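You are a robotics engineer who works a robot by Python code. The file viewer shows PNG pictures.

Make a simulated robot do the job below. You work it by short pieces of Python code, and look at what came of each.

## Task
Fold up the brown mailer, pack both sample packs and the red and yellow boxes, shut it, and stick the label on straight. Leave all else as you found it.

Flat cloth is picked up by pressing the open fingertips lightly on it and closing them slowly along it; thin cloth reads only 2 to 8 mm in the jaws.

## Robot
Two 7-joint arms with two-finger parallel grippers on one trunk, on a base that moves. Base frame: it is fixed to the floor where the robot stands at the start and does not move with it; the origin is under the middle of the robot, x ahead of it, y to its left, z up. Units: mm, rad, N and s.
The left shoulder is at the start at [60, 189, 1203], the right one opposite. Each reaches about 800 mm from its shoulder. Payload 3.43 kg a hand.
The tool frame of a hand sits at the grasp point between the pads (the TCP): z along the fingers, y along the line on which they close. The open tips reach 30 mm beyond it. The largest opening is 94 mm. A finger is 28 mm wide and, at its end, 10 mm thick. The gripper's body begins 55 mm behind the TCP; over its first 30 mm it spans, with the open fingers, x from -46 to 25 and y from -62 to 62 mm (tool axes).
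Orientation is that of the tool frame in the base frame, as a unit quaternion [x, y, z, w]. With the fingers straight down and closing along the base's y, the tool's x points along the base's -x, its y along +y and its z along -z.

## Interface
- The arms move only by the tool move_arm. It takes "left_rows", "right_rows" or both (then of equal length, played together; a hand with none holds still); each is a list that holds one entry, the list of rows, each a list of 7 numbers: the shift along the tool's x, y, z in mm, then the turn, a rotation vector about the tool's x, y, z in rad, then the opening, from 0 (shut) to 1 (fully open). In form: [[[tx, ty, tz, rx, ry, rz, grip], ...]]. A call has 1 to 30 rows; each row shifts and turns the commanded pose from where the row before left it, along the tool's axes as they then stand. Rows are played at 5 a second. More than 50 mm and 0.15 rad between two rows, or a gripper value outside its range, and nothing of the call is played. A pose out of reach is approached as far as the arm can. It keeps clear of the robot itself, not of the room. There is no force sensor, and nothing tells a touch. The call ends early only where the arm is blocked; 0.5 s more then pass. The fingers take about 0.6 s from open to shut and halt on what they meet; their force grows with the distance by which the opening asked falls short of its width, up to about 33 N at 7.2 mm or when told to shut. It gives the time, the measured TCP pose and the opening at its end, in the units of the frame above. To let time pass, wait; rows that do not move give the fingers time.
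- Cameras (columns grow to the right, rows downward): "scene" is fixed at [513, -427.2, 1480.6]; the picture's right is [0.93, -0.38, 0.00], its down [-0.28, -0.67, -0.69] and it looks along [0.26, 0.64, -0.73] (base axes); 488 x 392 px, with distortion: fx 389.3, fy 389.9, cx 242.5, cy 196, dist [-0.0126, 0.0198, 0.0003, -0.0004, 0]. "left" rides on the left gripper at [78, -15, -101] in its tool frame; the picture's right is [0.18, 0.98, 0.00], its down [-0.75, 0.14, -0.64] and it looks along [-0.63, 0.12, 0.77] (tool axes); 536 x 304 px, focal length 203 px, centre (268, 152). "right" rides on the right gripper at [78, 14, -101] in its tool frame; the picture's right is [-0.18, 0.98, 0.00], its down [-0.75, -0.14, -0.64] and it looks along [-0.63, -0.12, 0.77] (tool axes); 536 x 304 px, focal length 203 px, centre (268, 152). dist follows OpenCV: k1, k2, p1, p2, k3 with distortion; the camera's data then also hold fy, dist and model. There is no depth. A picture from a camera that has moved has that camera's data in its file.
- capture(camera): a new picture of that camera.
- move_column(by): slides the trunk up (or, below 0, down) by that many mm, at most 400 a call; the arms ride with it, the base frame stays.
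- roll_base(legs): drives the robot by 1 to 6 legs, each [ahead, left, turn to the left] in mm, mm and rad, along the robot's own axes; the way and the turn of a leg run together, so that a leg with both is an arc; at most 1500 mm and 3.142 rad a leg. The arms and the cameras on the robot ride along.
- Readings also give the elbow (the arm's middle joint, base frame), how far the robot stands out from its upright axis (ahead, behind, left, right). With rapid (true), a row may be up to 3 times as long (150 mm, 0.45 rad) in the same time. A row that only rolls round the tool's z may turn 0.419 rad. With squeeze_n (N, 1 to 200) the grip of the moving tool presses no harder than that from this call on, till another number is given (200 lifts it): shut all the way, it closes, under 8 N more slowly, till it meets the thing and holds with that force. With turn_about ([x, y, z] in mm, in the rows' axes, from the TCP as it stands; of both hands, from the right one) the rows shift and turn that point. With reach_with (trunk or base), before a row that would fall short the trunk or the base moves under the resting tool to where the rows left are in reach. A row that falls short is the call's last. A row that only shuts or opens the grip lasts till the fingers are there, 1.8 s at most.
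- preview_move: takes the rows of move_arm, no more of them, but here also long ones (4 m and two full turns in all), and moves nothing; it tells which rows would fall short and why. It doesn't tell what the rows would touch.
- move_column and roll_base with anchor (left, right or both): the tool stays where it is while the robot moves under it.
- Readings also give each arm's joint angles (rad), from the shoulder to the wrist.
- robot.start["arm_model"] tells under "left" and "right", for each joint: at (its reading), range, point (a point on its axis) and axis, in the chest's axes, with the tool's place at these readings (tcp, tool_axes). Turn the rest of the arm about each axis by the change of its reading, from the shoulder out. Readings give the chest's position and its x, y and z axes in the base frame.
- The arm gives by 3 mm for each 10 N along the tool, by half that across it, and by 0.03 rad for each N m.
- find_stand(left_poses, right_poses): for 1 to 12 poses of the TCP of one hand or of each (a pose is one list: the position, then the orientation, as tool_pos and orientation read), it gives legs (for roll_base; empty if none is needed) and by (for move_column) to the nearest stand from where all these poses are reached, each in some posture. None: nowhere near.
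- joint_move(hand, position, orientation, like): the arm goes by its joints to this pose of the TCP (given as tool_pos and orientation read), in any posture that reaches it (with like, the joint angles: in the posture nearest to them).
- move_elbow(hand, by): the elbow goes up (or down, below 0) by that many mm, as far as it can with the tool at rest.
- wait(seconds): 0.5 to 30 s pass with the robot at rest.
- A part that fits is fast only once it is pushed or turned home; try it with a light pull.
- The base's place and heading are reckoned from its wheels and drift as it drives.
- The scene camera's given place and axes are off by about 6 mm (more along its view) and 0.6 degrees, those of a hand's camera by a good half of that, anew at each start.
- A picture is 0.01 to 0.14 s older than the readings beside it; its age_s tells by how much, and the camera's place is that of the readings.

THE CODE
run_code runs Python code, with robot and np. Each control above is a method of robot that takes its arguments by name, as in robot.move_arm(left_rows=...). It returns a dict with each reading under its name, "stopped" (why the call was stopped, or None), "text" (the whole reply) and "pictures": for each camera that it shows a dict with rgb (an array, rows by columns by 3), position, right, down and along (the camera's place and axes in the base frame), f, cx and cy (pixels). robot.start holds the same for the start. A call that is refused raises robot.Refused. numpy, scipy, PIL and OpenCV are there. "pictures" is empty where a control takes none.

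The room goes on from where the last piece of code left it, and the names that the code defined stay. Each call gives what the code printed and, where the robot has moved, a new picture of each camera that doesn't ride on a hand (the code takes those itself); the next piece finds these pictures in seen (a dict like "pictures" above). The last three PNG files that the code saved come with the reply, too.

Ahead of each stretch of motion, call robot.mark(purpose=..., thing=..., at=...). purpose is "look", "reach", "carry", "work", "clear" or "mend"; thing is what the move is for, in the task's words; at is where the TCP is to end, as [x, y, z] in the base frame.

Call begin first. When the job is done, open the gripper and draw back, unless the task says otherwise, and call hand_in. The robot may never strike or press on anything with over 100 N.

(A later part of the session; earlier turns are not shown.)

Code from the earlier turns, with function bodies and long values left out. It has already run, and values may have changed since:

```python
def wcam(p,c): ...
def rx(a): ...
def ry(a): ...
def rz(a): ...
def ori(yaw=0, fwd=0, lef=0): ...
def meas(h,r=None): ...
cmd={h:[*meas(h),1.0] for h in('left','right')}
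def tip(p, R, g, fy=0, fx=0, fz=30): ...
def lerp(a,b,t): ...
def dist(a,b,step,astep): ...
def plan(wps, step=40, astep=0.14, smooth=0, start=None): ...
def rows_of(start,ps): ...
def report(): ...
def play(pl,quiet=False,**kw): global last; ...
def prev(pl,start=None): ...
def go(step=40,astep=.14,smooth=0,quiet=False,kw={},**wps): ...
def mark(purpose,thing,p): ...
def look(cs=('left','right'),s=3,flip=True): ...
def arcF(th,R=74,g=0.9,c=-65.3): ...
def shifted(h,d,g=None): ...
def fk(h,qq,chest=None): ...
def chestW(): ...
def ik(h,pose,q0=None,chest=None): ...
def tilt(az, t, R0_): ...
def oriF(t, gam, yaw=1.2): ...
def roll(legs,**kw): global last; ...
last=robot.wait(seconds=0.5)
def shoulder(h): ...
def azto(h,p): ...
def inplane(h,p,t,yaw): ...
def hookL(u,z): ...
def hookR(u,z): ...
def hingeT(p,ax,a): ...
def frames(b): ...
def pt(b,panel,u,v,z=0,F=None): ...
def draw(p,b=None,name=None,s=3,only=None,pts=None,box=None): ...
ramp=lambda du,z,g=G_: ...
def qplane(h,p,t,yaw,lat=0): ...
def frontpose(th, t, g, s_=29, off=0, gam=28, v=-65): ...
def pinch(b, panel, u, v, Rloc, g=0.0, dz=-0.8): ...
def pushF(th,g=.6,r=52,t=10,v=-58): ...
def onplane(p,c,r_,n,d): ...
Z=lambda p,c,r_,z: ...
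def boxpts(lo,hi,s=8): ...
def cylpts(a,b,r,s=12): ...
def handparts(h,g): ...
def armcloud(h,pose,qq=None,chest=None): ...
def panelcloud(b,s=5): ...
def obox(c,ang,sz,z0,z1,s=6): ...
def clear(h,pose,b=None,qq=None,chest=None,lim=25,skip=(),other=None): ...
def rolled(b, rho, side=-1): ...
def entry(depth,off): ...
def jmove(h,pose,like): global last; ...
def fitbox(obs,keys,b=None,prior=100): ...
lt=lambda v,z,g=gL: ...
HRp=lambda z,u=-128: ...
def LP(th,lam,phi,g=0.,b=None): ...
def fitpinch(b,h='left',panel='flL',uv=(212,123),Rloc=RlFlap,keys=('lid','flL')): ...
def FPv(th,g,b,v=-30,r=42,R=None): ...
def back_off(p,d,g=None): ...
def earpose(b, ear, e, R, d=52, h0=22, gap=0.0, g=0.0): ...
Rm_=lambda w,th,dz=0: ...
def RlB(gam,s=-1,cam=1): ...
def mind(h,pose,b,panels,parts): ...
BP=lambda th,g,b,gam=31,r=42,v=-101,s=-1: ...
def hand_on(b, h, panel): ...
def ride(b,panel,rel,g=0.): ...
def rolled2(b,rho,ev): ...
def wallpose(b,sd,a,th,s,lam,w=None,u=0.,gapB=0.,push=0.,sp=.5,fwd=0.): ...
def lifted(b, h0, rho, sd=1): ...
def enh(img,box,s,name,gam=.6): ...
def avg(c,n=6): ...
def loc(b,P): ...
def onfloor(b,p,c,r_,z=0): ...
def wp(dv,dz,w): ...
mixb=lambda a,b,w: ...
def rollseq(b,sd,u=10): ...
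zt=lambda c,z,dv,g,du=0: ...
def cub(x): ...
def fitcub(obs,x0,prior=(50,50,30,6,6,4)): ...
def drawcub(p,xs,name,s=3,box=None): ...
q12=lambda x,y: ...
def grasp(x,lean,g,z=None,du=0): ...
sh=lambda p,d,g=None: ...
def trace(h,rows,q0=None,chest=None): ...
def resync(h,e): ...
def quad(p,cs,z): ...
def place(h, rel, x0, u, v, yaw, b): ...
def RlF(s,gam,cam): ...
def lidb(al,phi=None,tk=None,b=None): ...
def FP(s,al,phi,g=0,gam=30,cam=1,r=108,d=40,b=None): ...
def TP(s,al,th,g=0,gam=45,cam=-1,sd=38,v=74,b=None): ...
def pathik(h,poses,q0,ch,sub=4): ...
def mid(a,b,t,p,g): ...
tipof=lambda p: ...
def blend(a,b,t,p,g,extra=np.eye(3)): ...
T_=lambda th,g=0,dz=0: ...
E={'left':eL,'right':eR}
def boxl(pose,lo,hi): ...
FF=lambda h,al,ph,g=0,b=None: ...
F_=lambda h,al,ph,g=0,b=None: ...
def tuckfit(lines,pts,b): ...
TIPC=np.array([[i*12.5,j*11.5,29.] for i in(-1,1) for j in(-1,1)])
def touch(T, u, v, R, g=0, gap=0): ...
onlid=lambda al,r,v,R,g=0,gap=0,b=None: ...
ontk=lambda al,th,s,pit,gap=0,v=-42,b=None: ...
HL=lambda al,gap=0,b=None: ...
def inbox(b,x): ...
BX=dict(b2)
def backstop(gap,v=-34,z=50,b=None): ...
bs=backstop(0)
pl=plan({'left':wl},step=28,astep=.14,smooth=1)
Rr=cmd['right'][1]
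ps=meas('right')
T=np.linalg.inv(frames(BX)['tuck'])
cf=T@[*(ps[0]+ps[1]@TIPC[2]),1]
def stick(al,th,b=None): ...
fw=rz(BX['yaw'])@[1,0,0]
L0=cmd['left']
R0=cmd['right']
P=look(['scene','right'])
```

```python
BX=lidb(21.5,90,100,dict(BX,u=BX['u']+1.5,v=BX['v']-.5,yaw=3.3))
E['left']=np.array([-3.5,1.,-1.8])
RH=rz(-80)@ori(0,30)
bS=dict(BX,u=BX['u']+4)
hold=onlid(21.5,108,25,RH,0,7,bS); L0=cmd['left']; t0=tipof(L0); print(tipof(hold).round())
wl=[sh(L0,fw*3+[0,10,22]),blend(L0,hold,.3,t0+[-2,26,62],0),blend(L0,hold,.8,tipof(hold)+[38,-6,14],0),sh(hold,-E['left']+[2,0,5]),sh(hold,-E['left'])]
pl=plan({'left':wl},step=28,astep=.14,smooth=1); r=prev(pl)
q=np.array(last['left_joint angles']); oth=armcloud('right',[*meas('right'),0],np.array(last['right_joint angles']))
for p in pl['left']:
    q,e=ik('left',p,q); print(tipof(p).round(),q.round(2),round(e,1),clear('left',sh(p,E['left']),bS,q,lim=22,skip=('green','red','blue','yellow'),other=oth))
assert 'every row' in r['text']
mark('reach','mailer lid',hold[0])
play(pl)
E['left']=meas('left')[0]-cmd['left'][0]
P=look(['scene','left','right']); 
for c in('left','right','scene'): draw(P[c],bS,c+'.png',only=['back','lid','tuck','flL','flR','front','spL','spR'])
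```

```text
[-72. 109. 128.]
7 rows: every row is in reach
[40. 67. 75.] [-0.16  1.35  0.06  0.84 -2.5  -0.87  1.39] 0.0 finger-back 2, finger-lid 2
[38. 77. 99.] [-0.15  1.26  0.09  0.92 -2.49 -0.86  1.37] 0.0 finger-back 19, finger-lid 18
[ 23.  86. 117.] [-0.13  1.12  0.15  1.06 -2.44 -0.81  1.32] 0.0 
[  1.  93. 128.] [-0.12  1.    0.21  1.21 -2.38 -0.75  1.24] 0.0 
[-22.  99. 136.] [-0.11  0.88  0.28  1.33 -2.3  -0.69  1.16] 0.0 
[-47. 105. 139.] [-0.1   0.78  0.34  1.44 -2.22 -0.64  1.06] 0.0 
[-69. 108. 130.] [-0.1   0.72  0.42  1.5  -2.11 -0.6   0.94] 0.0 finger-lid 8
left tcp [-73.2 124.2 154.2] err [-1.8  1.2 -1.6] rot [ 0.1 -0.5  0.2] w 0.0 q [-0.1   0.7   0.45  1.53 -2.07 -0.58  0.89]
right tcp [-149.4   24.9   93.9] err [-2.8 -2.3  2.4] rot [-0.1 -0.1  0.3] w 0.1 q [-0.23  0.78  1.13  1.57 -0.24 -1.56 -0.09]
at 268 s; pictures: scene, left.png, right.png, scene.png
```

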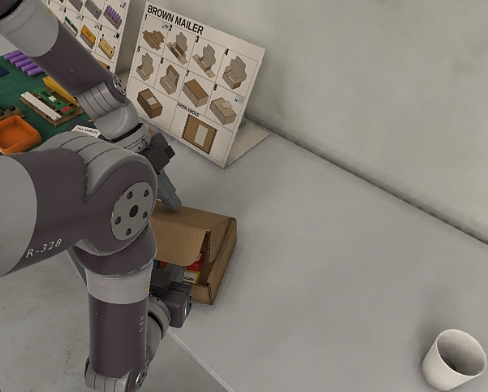

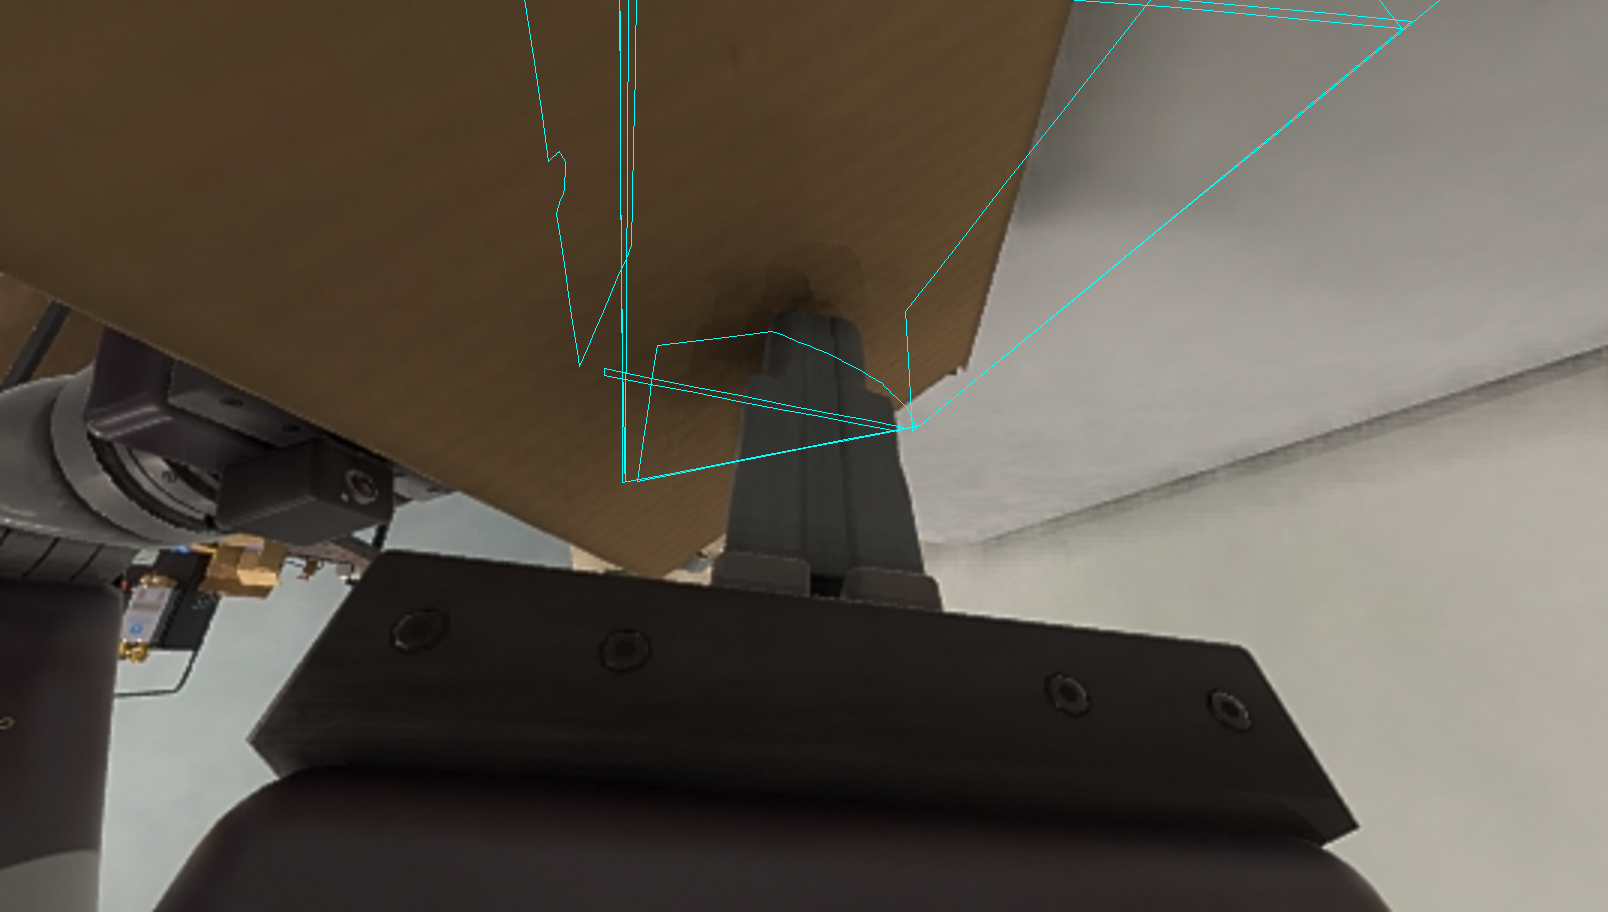

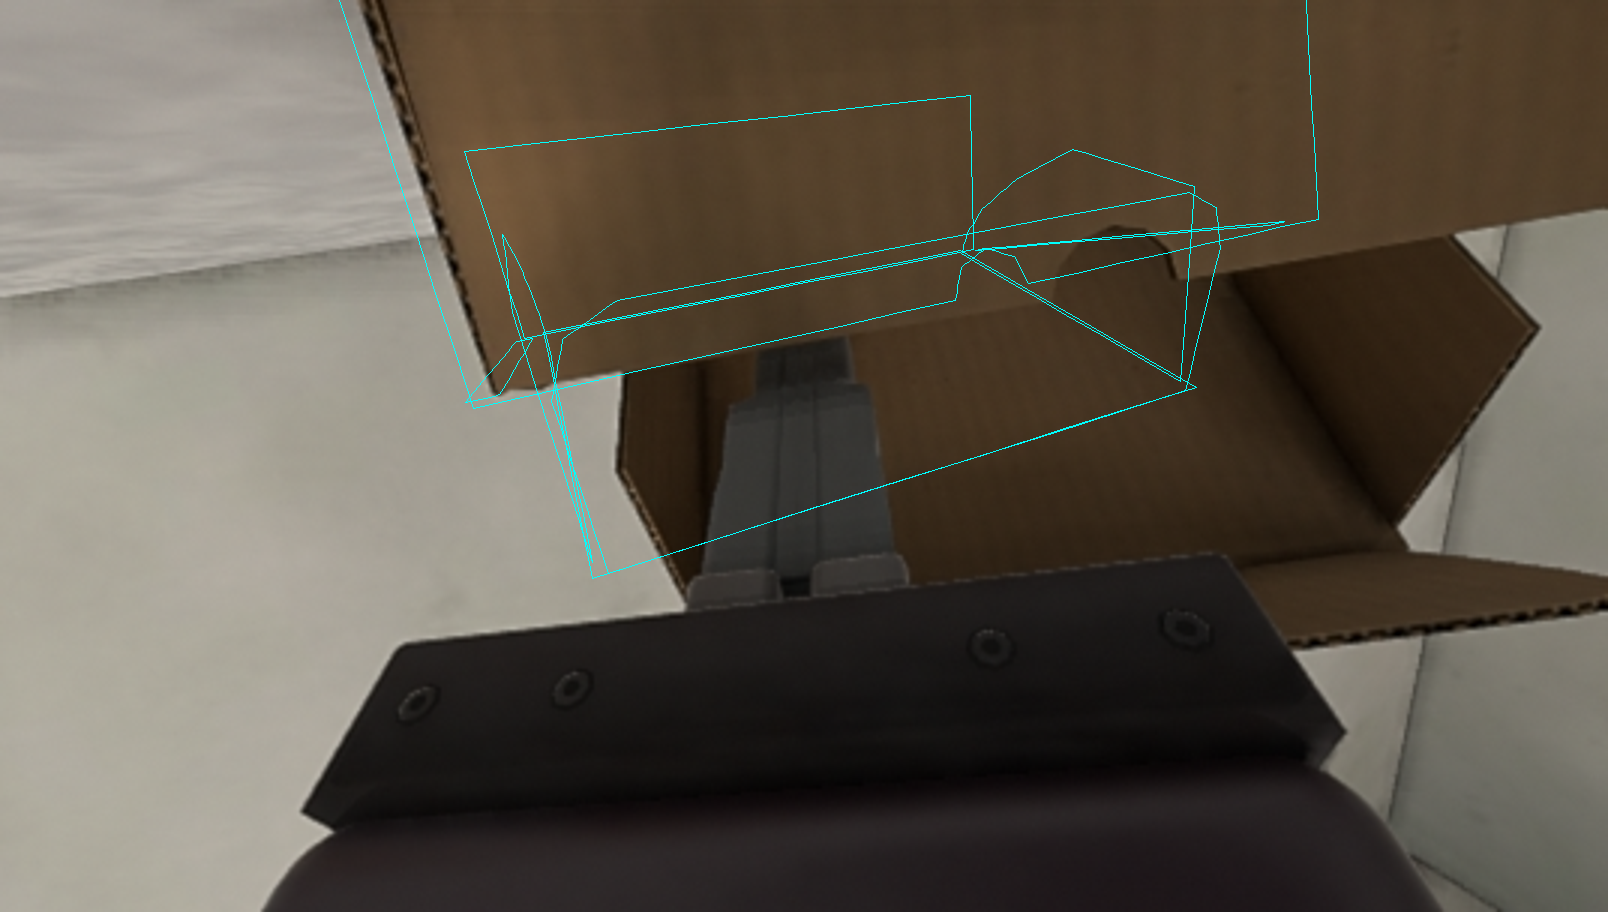

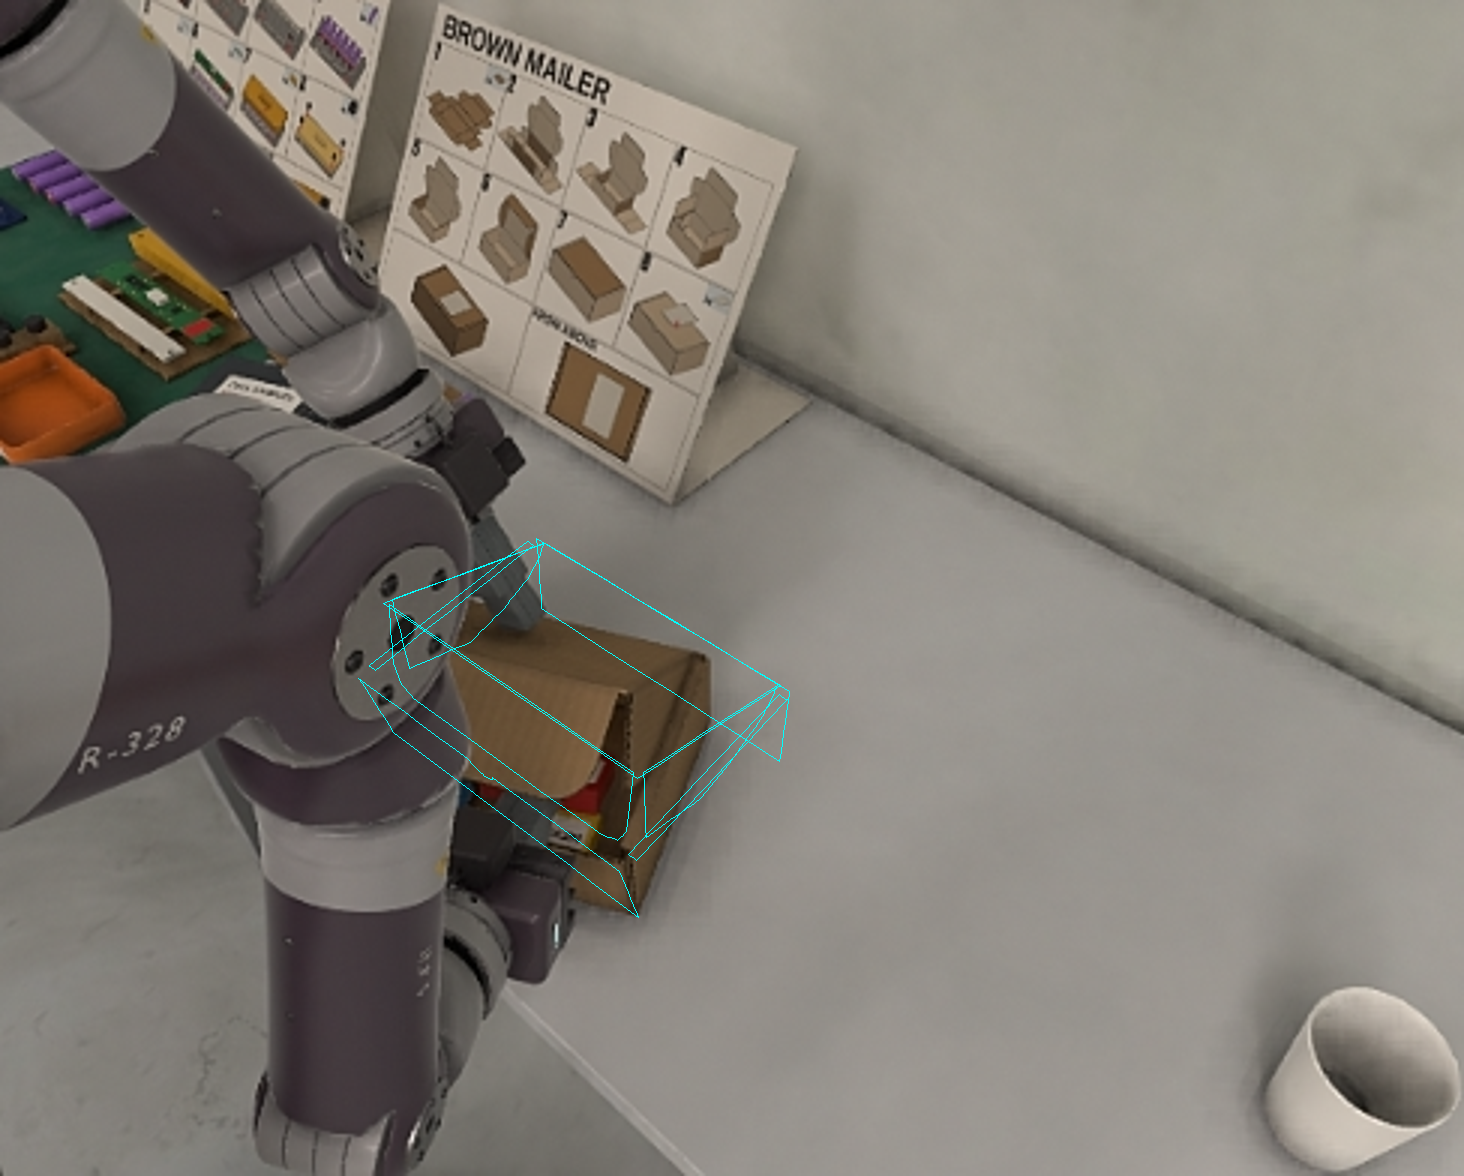

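```python
p,l,s=avg('right',3),avg('left',3),avg('scene',4); P=dict(right=p,left=l,scene=s)
obs=[(p,'front',-149,-115,503,392),(p,'front',-149,-10.5,1055,293),(p,'front',-149,10.5,1177,278),(p,'flL',269,170,1537,325),(p,'flL',291,107,1398,527),(p,'lid',297,107,1408,550),(p,'flR',269,-170,620,467),
(l,'back',148.5,-115,963,369),(l,'lid',297,-107,663,578),
(s,'bot',-75.8,-118,634,907),(s,'back',148.5,-115,707,655),(s,'lid',297,-107,624,690),(s,'front',-149,-115,618,856),(s,'tuck',366,-84,560,795)]
b3=fitbox(obs,['u','v','yaw','lid','tuck','back','front','flL','flR','roll','pitch'],dict(lidb(38,88,52),yaw=25,u=-100),prior=[100,100,100,100,100,4,3,5,5,2,2])
print('alpha',180-b3['back']-b3['lid'])
for c in('left','right','scene'): draw(P[c],b3,c+'.png',only=['bot','back','lid','tuck','flL','flR','front','spL','spR'])
for h,k in(('left','lid'),('right','bot')):
    ps=meas(h); T=np.linalg.inv(frames(b3)[k]); c=np.c_[ps[0]+TIPC@ps[1].T,np.ones(4)]@T.T; print(h,c[:,:3].round(1).tolist())
print([pt(b3,'bot',u,v).round().tolist() for u in(-76,76) for v in(-118,118)])
```

```text
{'u': -106.0, 'v': 112.0, 'yaw': 26.0, 'lid': 55.0, 'tuck': 84.2, 'back': 84.9, 'front': 82.1, 'flL': 86.2, 'flR': 85.6, 'roll': -0.1, 'pitch': -1.1} res px [ 0.5 -0.6  0.2  1.9 -0.1  0.2  0.1  1.1 -1.6  0.6  0.6 -1.4  0.2  0.5  1.1  1.3 -2.1 -0.7  0.7 -0.4 -2.8 -2.7 -0.1 -0.2  0.2  1.8  1.   1.6]
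alpha 40.09718159951628
left [[237.1, -25.0, -8.8], [220.0, -31.2, -22.9], [224.6, -4.2, -2.9], [207.5, -10.4, -17.0]]
right [[-43.4, -69.7, 96.5], [-44.3, -46.7, 96.5], [-52.4, -70.1, 73.2], [-53.3, -47.1, 73.2]]
[[-122.0, -27.0, -1.0], [-226.0, 185.0, -2.0], [14.0, 39.0, 2.0], [-90.0, 251.0, 1.0]]
at 268 s; pictures: left.png, right.png, scene.png
```

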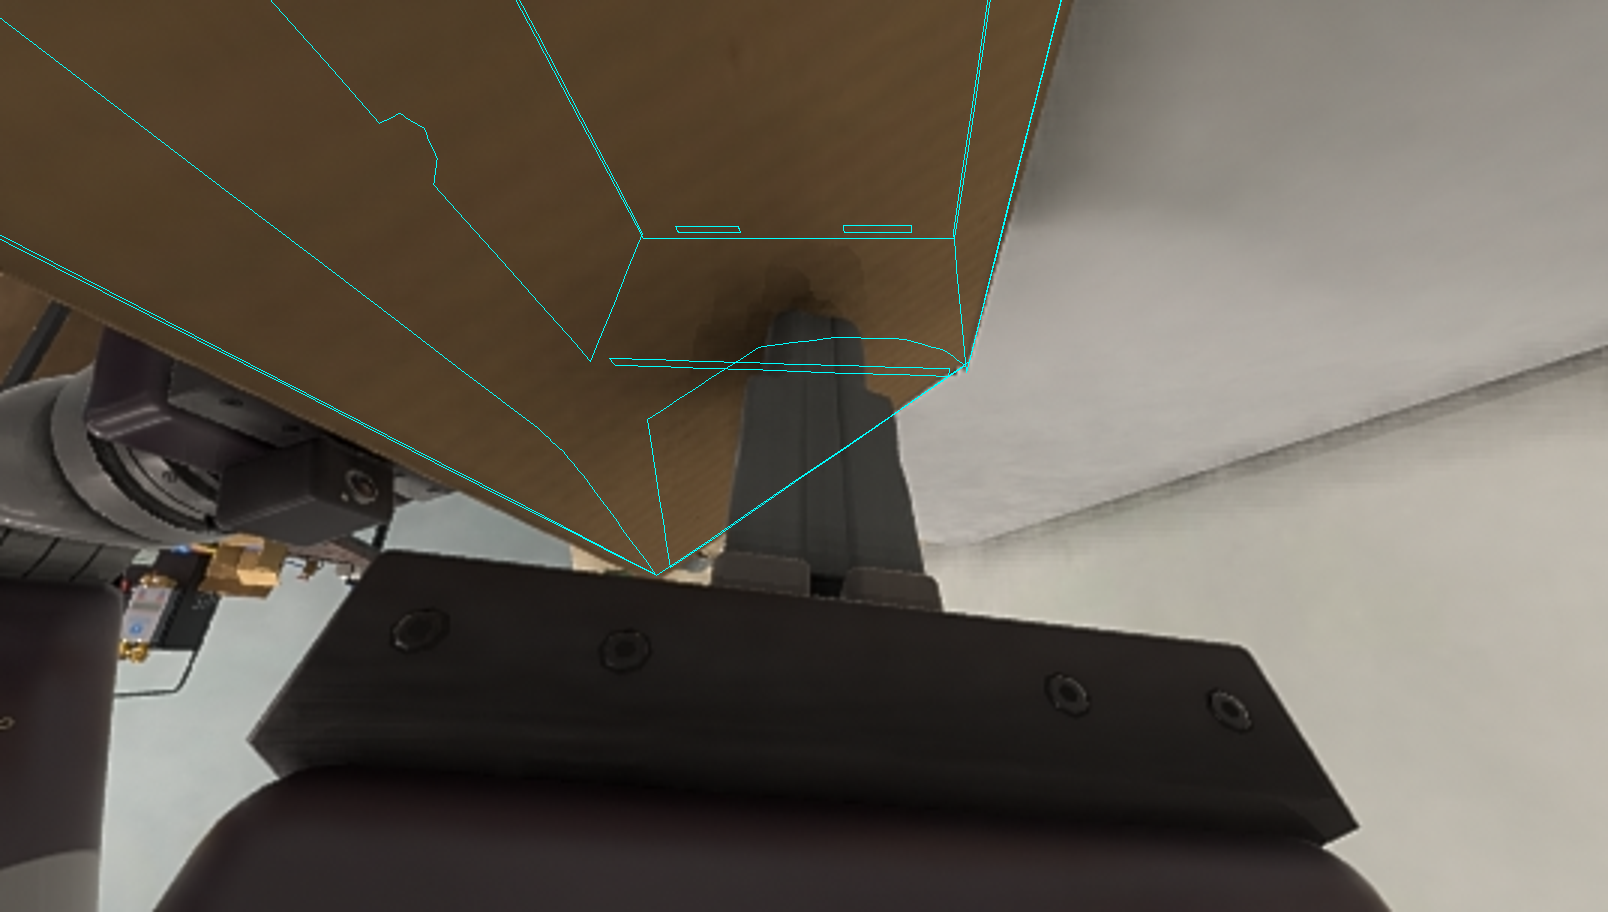

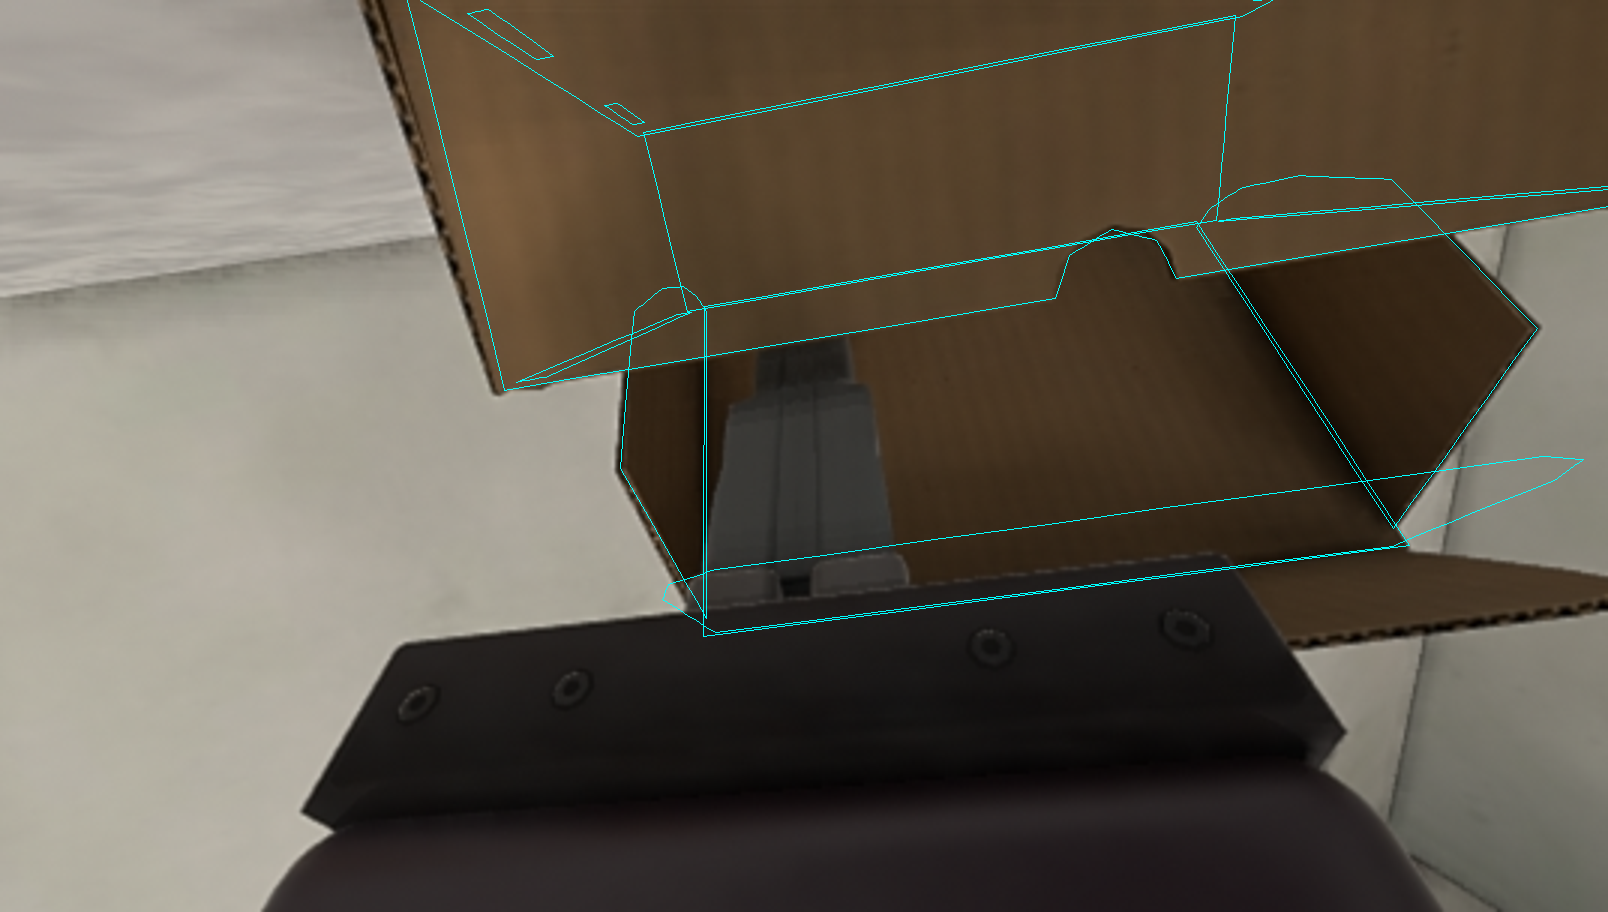

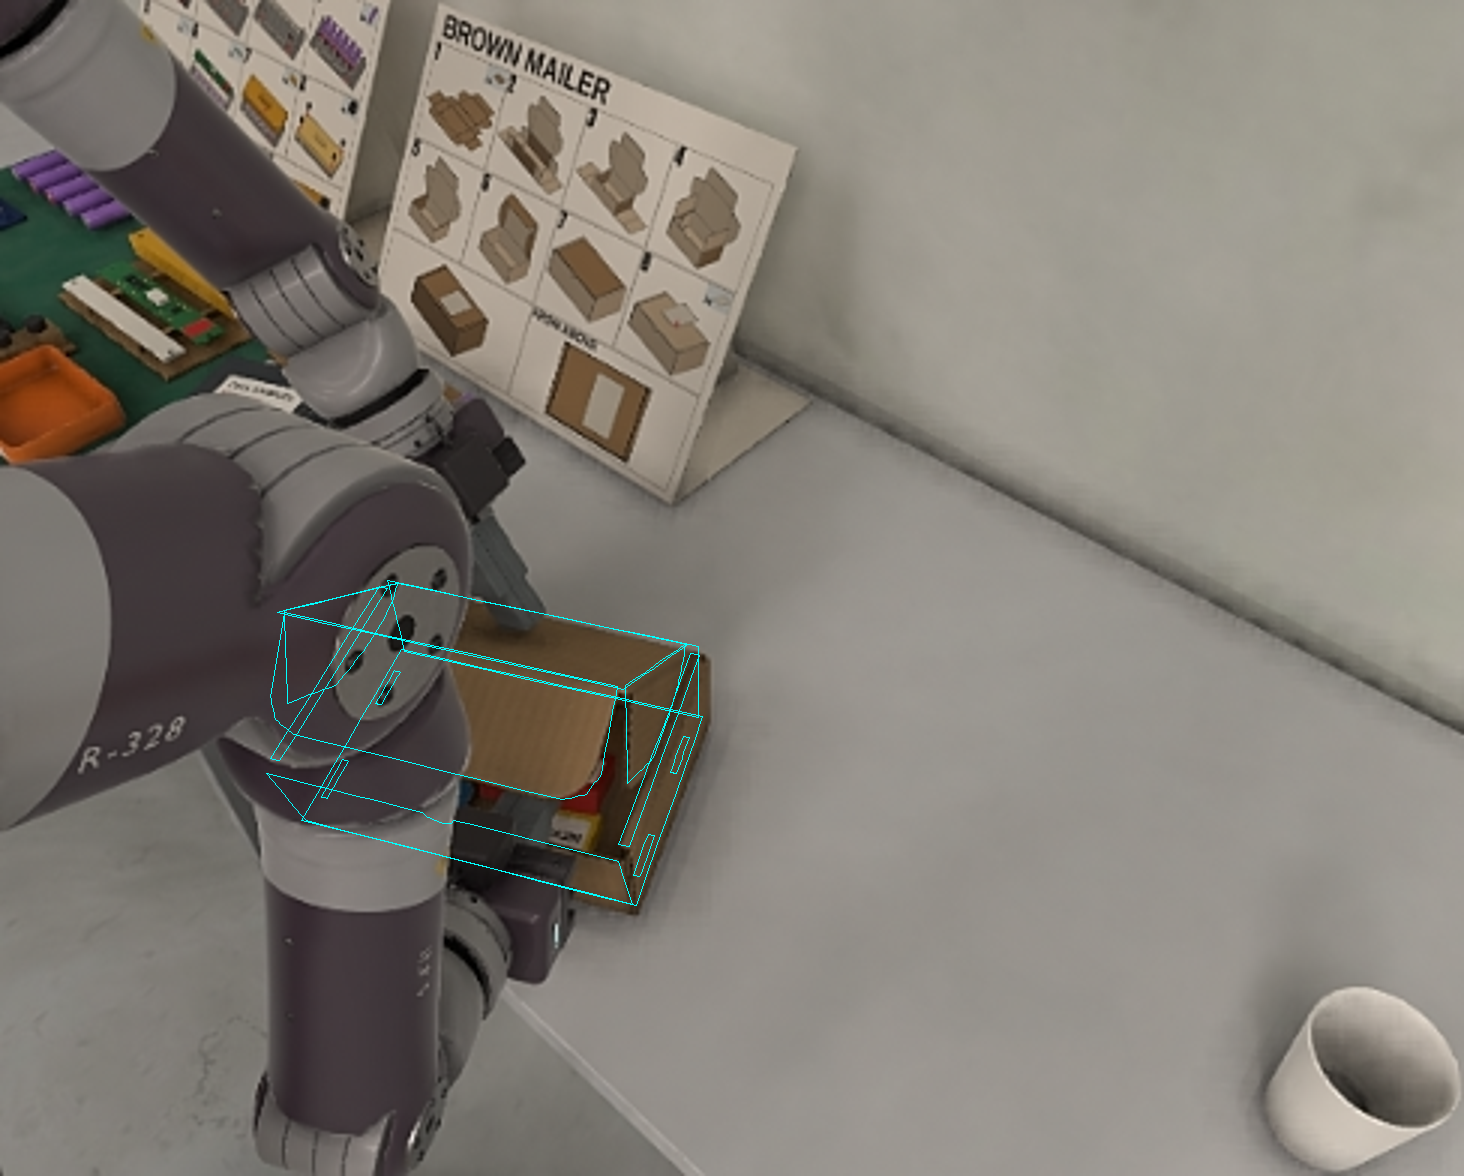

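```python
obs2=[o for o in obs if o[1]!='tuck']
b3=fitbox(obs2,['u','v','yaw','lid','back','front','flL','flR'],dict(b3,roll=0,pitch=0),prior=[100,100,100,100,2,2,5,5])
x=tuckfit([(P['right'],(1300,641)),(P['right'],(1590,601)),(P['scene'],(480,780)),(P['scene'],(550,795))],None,b3)
b3['tuck']=float(x[0]); BX=dict(b3); AL=180-BX['back']-BX['lid']; print(AL)
LEAN=24
def vpose(B,p,w,v=-40,b=None,lean=None):
    # inner edge of the lower finger tip at B=(u,z) of the mailer's frame; jaws close in its u-z plane; camera on the right
    b=b or BX; l=np.radians(LEAN if lean is None else lean); p=np.radians(p)
    a=np.array([np.cos(p),0,-np.sin(p)]); m=np.array([np.sin(p),0,np.cos(p)])
    z=a*np.cos(l)+np.array([0,1,0])*np.sin(l); xx=a*np.sin(l)-np.array([0,1,0])*np.cos(l); y=np.cross(z,xx)
    T=frames(b)['bot']; R=T[:3,:3]@np.c_[xx,y,z]; s=np.sign(y@m)
    return tip((T@[B[0],v,B[1],1])[:3],R,w/94,fy=-s*w/2,fx=11,fz=29.3)
def Bof(al,th,s=45,gap=0,b=None):
    bb=lidb(al,None,th,b); return inbox(bb,pt(bb,'tuck',297+s,0,-2.2-gap))[[0,2]]
def pitch_for(al,th,w,s=45,gap=2,b=None):
    bb=lidb(al,None,th,b); B=Bof(al,th,s,0,b)
    a1=np.arange(0,70,.1); A=np.array([inbox(bb,pt(bb,'lid',297-t,0,-2.2-gap))[[0,2]] for t in(0,70)]); A=A[0]+np.outer(a1/70,A[1]-A[0])
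    i=np.where(np.linalg.norm(A-B,axis=1)<=w)[0]; i=i[-1] if len(i) else 0
    d=A[i]-B; return np.degrees(np.arctan2(d[0],d[1])),a1[i],A[i]
for al,th in[(40,56),(38,64),(36,72),(34,80),(32,90),(29,101),(25,101),(20,100)]:
    p_,a1,A=pitch_for(al,th,54); print(al,th,'B',Bof(al,th).round(),'p %.0f a1 %.0f'%(p_,a1),A.round())
for c in('right','scene'): draw(P[c],BX,c+'.png',only=['bot','back','lid','tuck','flL','flR','front','spL','spR'])
```

```text
{'u': -103.9, 'v': 113.2, 'yaw': 26.0, 'lid': 52.1, 'back': 88.4, 'front': 78.9, 'flL': 86.6, 'flR': 85.8} res px [ 0.8  0.9  0.4  3.8  0.   2.2  0.2  1.1 -1.8  0.3  0.4 -1.6 -0.   0.   0.5  0.2 -1.9 -1.2  1.  -1.9 -2.9 -2.   0.   0.1  0.2  1.7]
[60.8 66.6] [-1.   1.   0.3 -0.3]
39.41591410289815
40 56 B [-80. 156.] p 82 a1 10 [-26. 164.]
38 64 B [-80. 145.] p 75 a1 11 [-28. 159.]
36 72 B [-80. 134.] p 68 a1 13 [-30. 154.]
34 80 B [-78. 124.] p 62 a1 16 [-30. 149.]
32 90 B [-73. 113.] p 58 a1 22 [-27. 142.]
29 101 B [-67. 102.] p 57 a1 32 [-22. 131.]
25 101 B [-69.  91.] p 53 a1 32 [-26. 124.]
20 100 B [-71.  79.] p 47 a1 31 [-31. 115.]
at 268 s; pictures: right.png, scene.png
```

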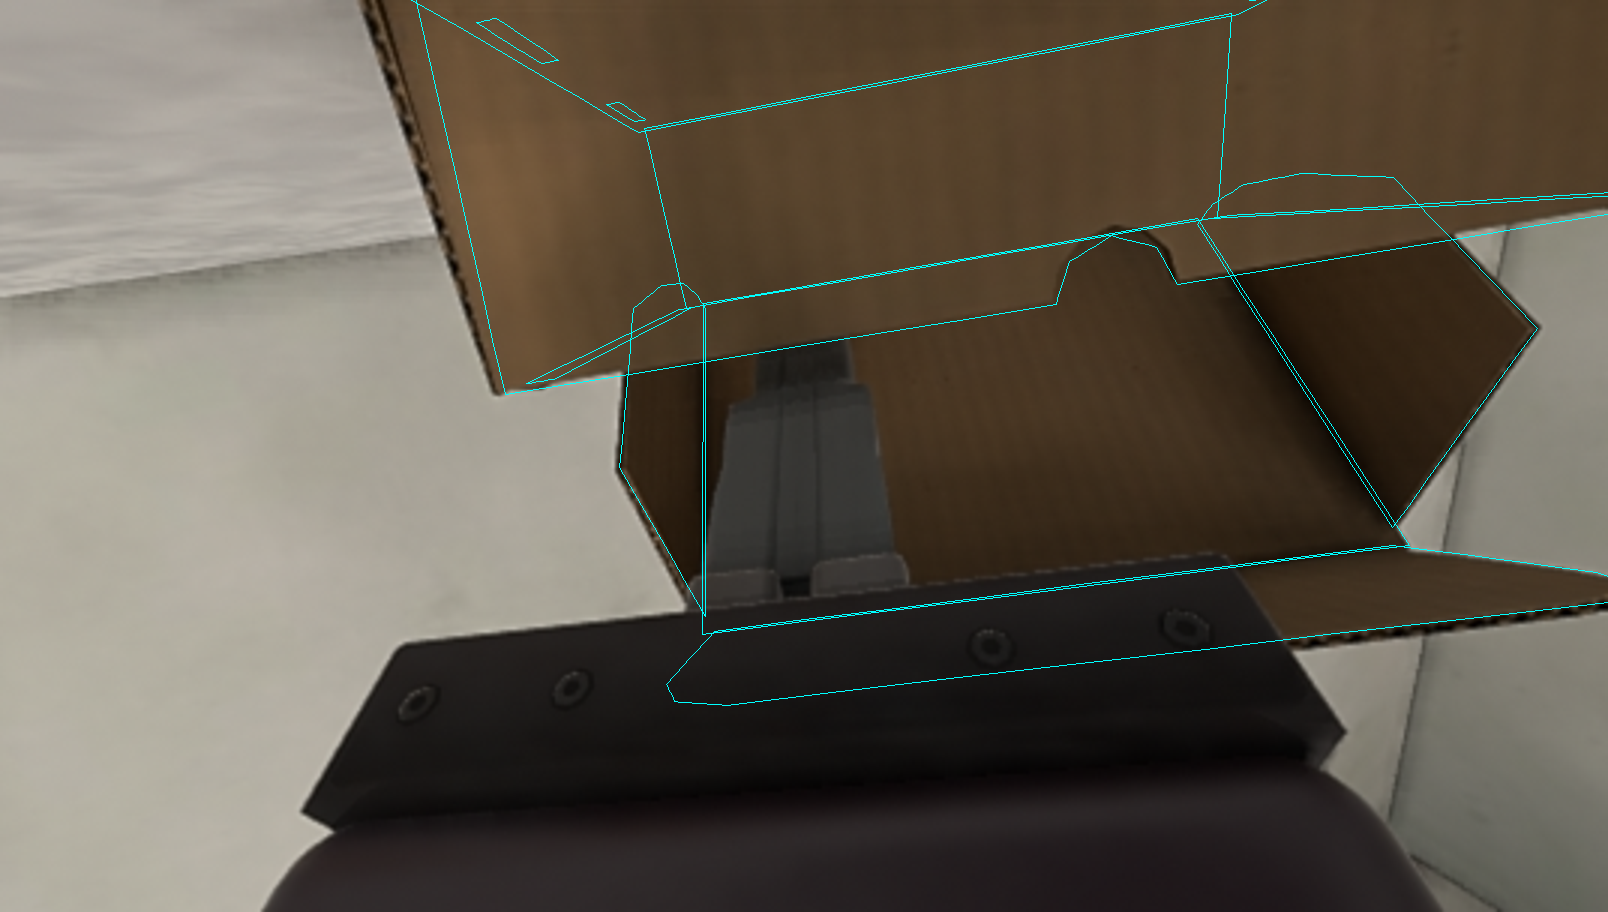

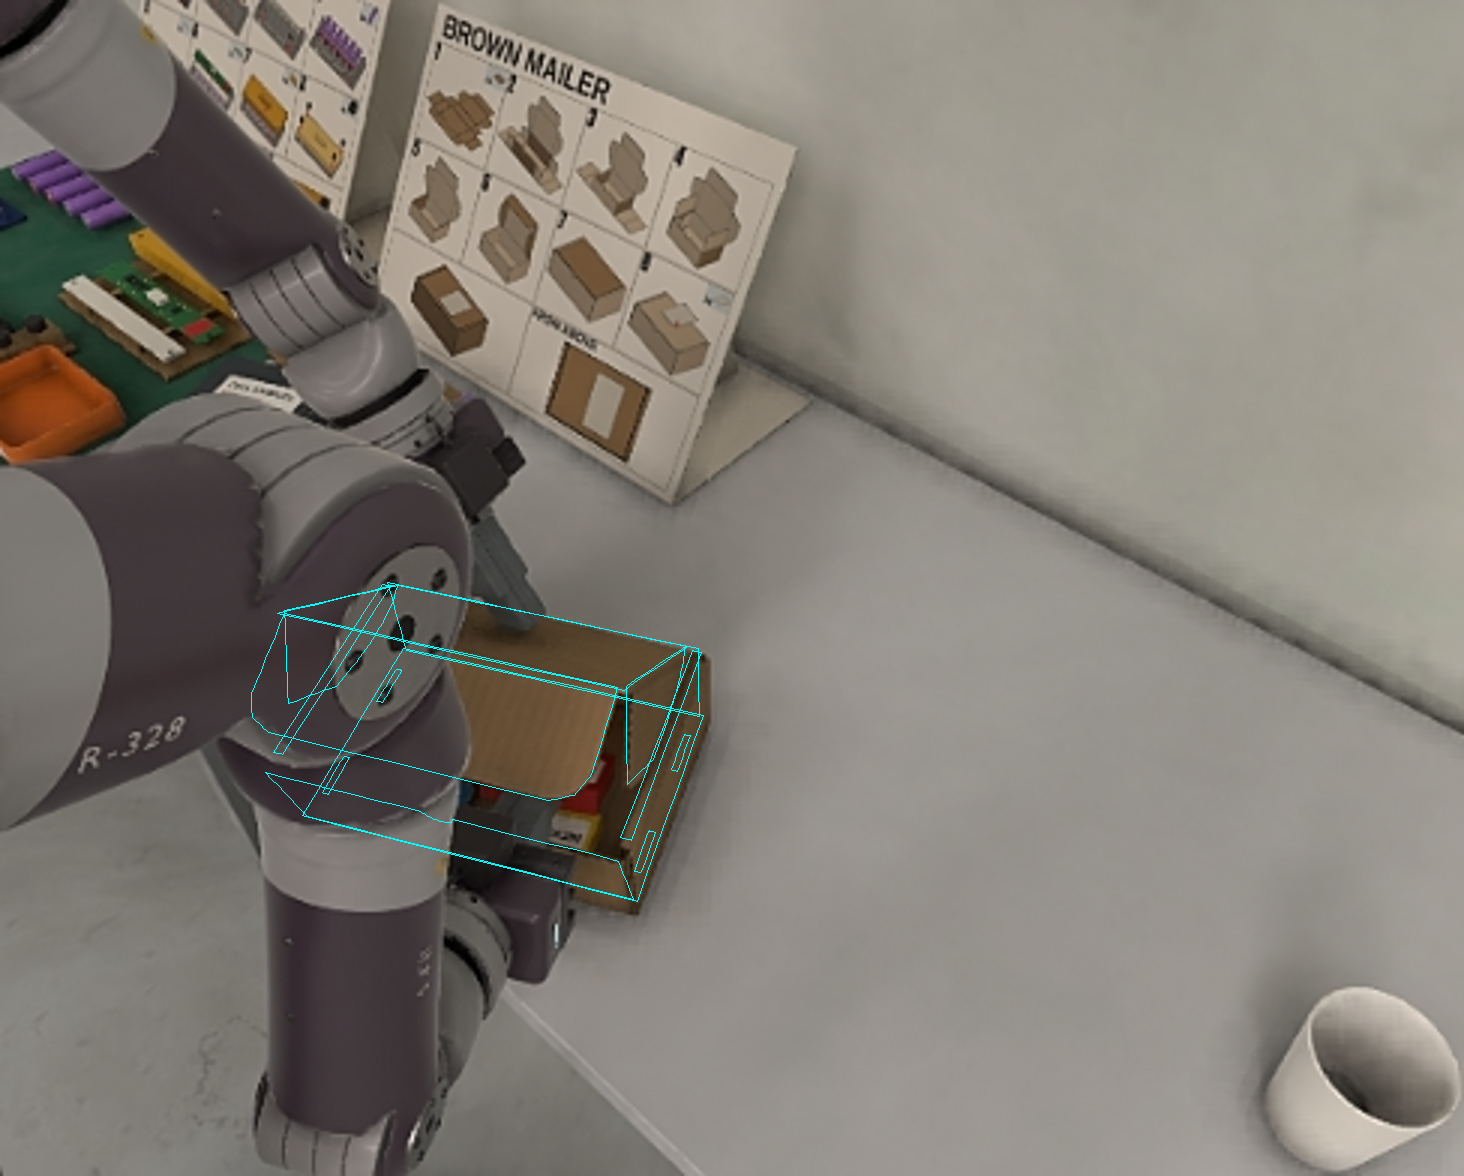

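```python
W_=56; VV=-48
def VP(al,th,gap=0,ag=2.5,b=None,p=None):
    p=p or min(72,pitch_for(al,th,W_,gap=ag,b=b)[0]); return vpose(Bof(al,th,45,gap,b),p,W_,VV,b)
E['right']=np.array([-4,-2.7,3.2])
R0=cmd['right']; t0=tipof(R0); TB=frames(BX)['bot']; bw=lambda u,v,z:(TB@[u,v,z,1])[:3]
print(inbox(BX,t0).round())
v0=VP(AL,61,9)
wr=[tip(bw(-85,-60,96),rz(30)@ori(0,62),0),tip(bw(-128,-62,122),rz(36)@ori(0,48),.1),blend([0*t0,rz(36)@ori(0,48),0],v0,.5,bw(-135,-62,185),.35),blend([0*t0,rz(36)@ori(0,48),0],v0,.92,bw(-85,-55,205),.6),sh(v0,-E['right']+[0,0,12]),sh(v0,-E['right'])]
pl=plan({'right':wr},step=28,astep=.14,smooth=1)
phA=[(38.5,65),(37,71),(35.5,77)]; phC=[(33.5,85),(31.5,93),(29,101),(25,101),(20.5,100)]
r=prev({'right':pl['right']+[sh(VP(*x),-E['right']) for x in phA+phC]})
q=np.array(last['right_joint angles']); oth=armcloud('left',[*meas('left'),0],np.array(last['left_joint angles'])); IT=('green','red','blue','yellow')
for p in pl['right']:
    q,e=ik('right',p,q); print(inbox(BX,tipof(p)).round(),q.round(2),round(e,1),clear('right',sh(p,E['right']),BX,q,lim=20,skip=IT,other=oth))
for x in phA+phC:
    p=VP(*x); q,e=ik('right',p,q); print(x,q[4:].round(2),clear('right',p,lidb(x[0],87,x[1]),q,lim=16,skip=IT,other=oth if x in phA else None))
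```

```text
[-48. -58.  81.]
23 rows: every row is in reach
[-72. -59.  91.] [-0.19  0.68  1.12  1.7  -0.29 -1.47 -0.11] 0.0 finger-front 12, finger-tuck 18
[-96. -60. 103.] [-0.13  0.56  1.09  1.86 -0.36 -1.35 -0.15] 0.0 finger-tuck 15
[-117.  -61.  116.] [-0.08  0.44  1.02  2.01 -0.44 -1.19 -0.18] 0.0 finger-tuck 15
[-125.  -61.  130.] [-0.02  0.37  0.96  2.07 -0.56 -1.06 -0.24] 0.0 finger-tuck 15
[-130.  -62.  143.] [ 0.03  0.32  0.9   2.12 -0.68 -0.96 -0.29] 0.0 
[-131.  -61.  155.] [ 0.06  0.28  0.84  2.14 -0.81 -0.87 -0.31] 0.0 
[-132.  -62.  166.] [ 0.08  0.26  0.78  2.16 -0.95 -0.8  -0.32] 0.0 
[-130.  -61.  176.] [ 0.08  0.25  0.71  2.16 -1.08 -0.73 -0.3 ] 0.0 
[-125.  -60.  184.] [ 0.07  0.26  0.63  2.16 -1.23 -0.68 -0.25] 0.0 
[-119.  -59.  191.] [ 0.06  0.28  0.55  2.15 -1.38 -0.63 -0.19] 0.0 
[-108.  -58.  196.] [ 0.02  0.32  0.47  2.12 -1.54 -0.6  -0.11] 0.0 
[-97. -56. 200.] [-0.01  0.37  0.39  2.08 -1.72 -0.58 -0.02] 0.0 
[-82. -52. 199.] [-0.06  0.43  0.33  2.03 -1.88 -0.56  0.07] 0.0 
[-64. -43. 189.] [-0.12  0.5   0.29  1.96 -1.95 -0.55  0.11] 0.0 
[-52. -37. 168.] [-0.15  0.57  0.31  1.89 -1.94 -0.53  0.09] 0.0 finger-lid 14, finger-tuck 9
(38.5, 65) [-1.9  -0.52  0.04] finger-lid 7, finger-tuck 3
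(37, 71) [-1.86 -0.52 -0.01] finger-lid 5, finger-tuck 3
(35.5, 77) [-1.66 -0.52 -0.24] finger-lid 5, finger-tuck 3
(33.5, 85) [-1.47 -0.55 -0.47] finger-lid 5, finger-tuck 3
(31.5, 93) [-1.37 -0.58 -0.59] finger-lid 6, finger-tuck 3
(29, 101) [-1.31 -0.59 -0.66] finger-lid 5, finger-tuck 4
(25, 101) [-1.18 -0.66 -0.84] finger-lid 5, finger-tuck 4
(20.5, 100) [-1.07 -0.74 -1.01] finger-front 8, finger-lid 5, finger-tuck 4
at 268 s; pictures: scene
```

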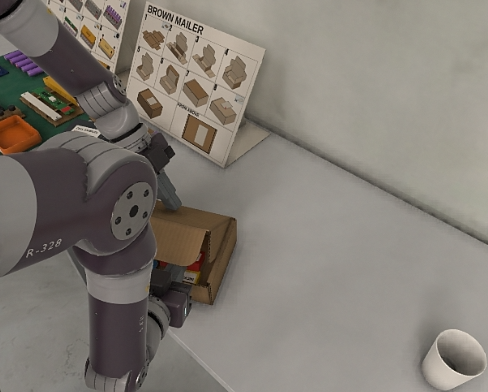

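```python
mark('mend','mailer lid tuck',v0[0])
play(pl)
print((meas('right')[0]-v0[0]).round(1))
P=look(['scene','left','right']); 
for c in('left','right','scene'): draw(P[c],BX,c+'.png',only=['bot','back','lid','tuck','flL','flR','front','spL','spR'])
```

```text
left tcp [-75.5 125.7 152.9] err [-4.2  2.7 -2.9] rot [ 0.1 -0.3  0.2] w 0.0 q [-0.1   0.7   0.44  1.53 -2.07 -0.57  0.9 ]
right tcp [-140.8   40.6  196.7] err [-3.9 -1.7  2.3] rot [-0.3  0.1 -0. ] w 55.7 q [-0.15  0.55  0.31  1.92 -1.92 -0.52  0.07]
[ 0.1  1.  -0.9]
at 272 s; pictures: scene, left.png, right.png, scene.png
```

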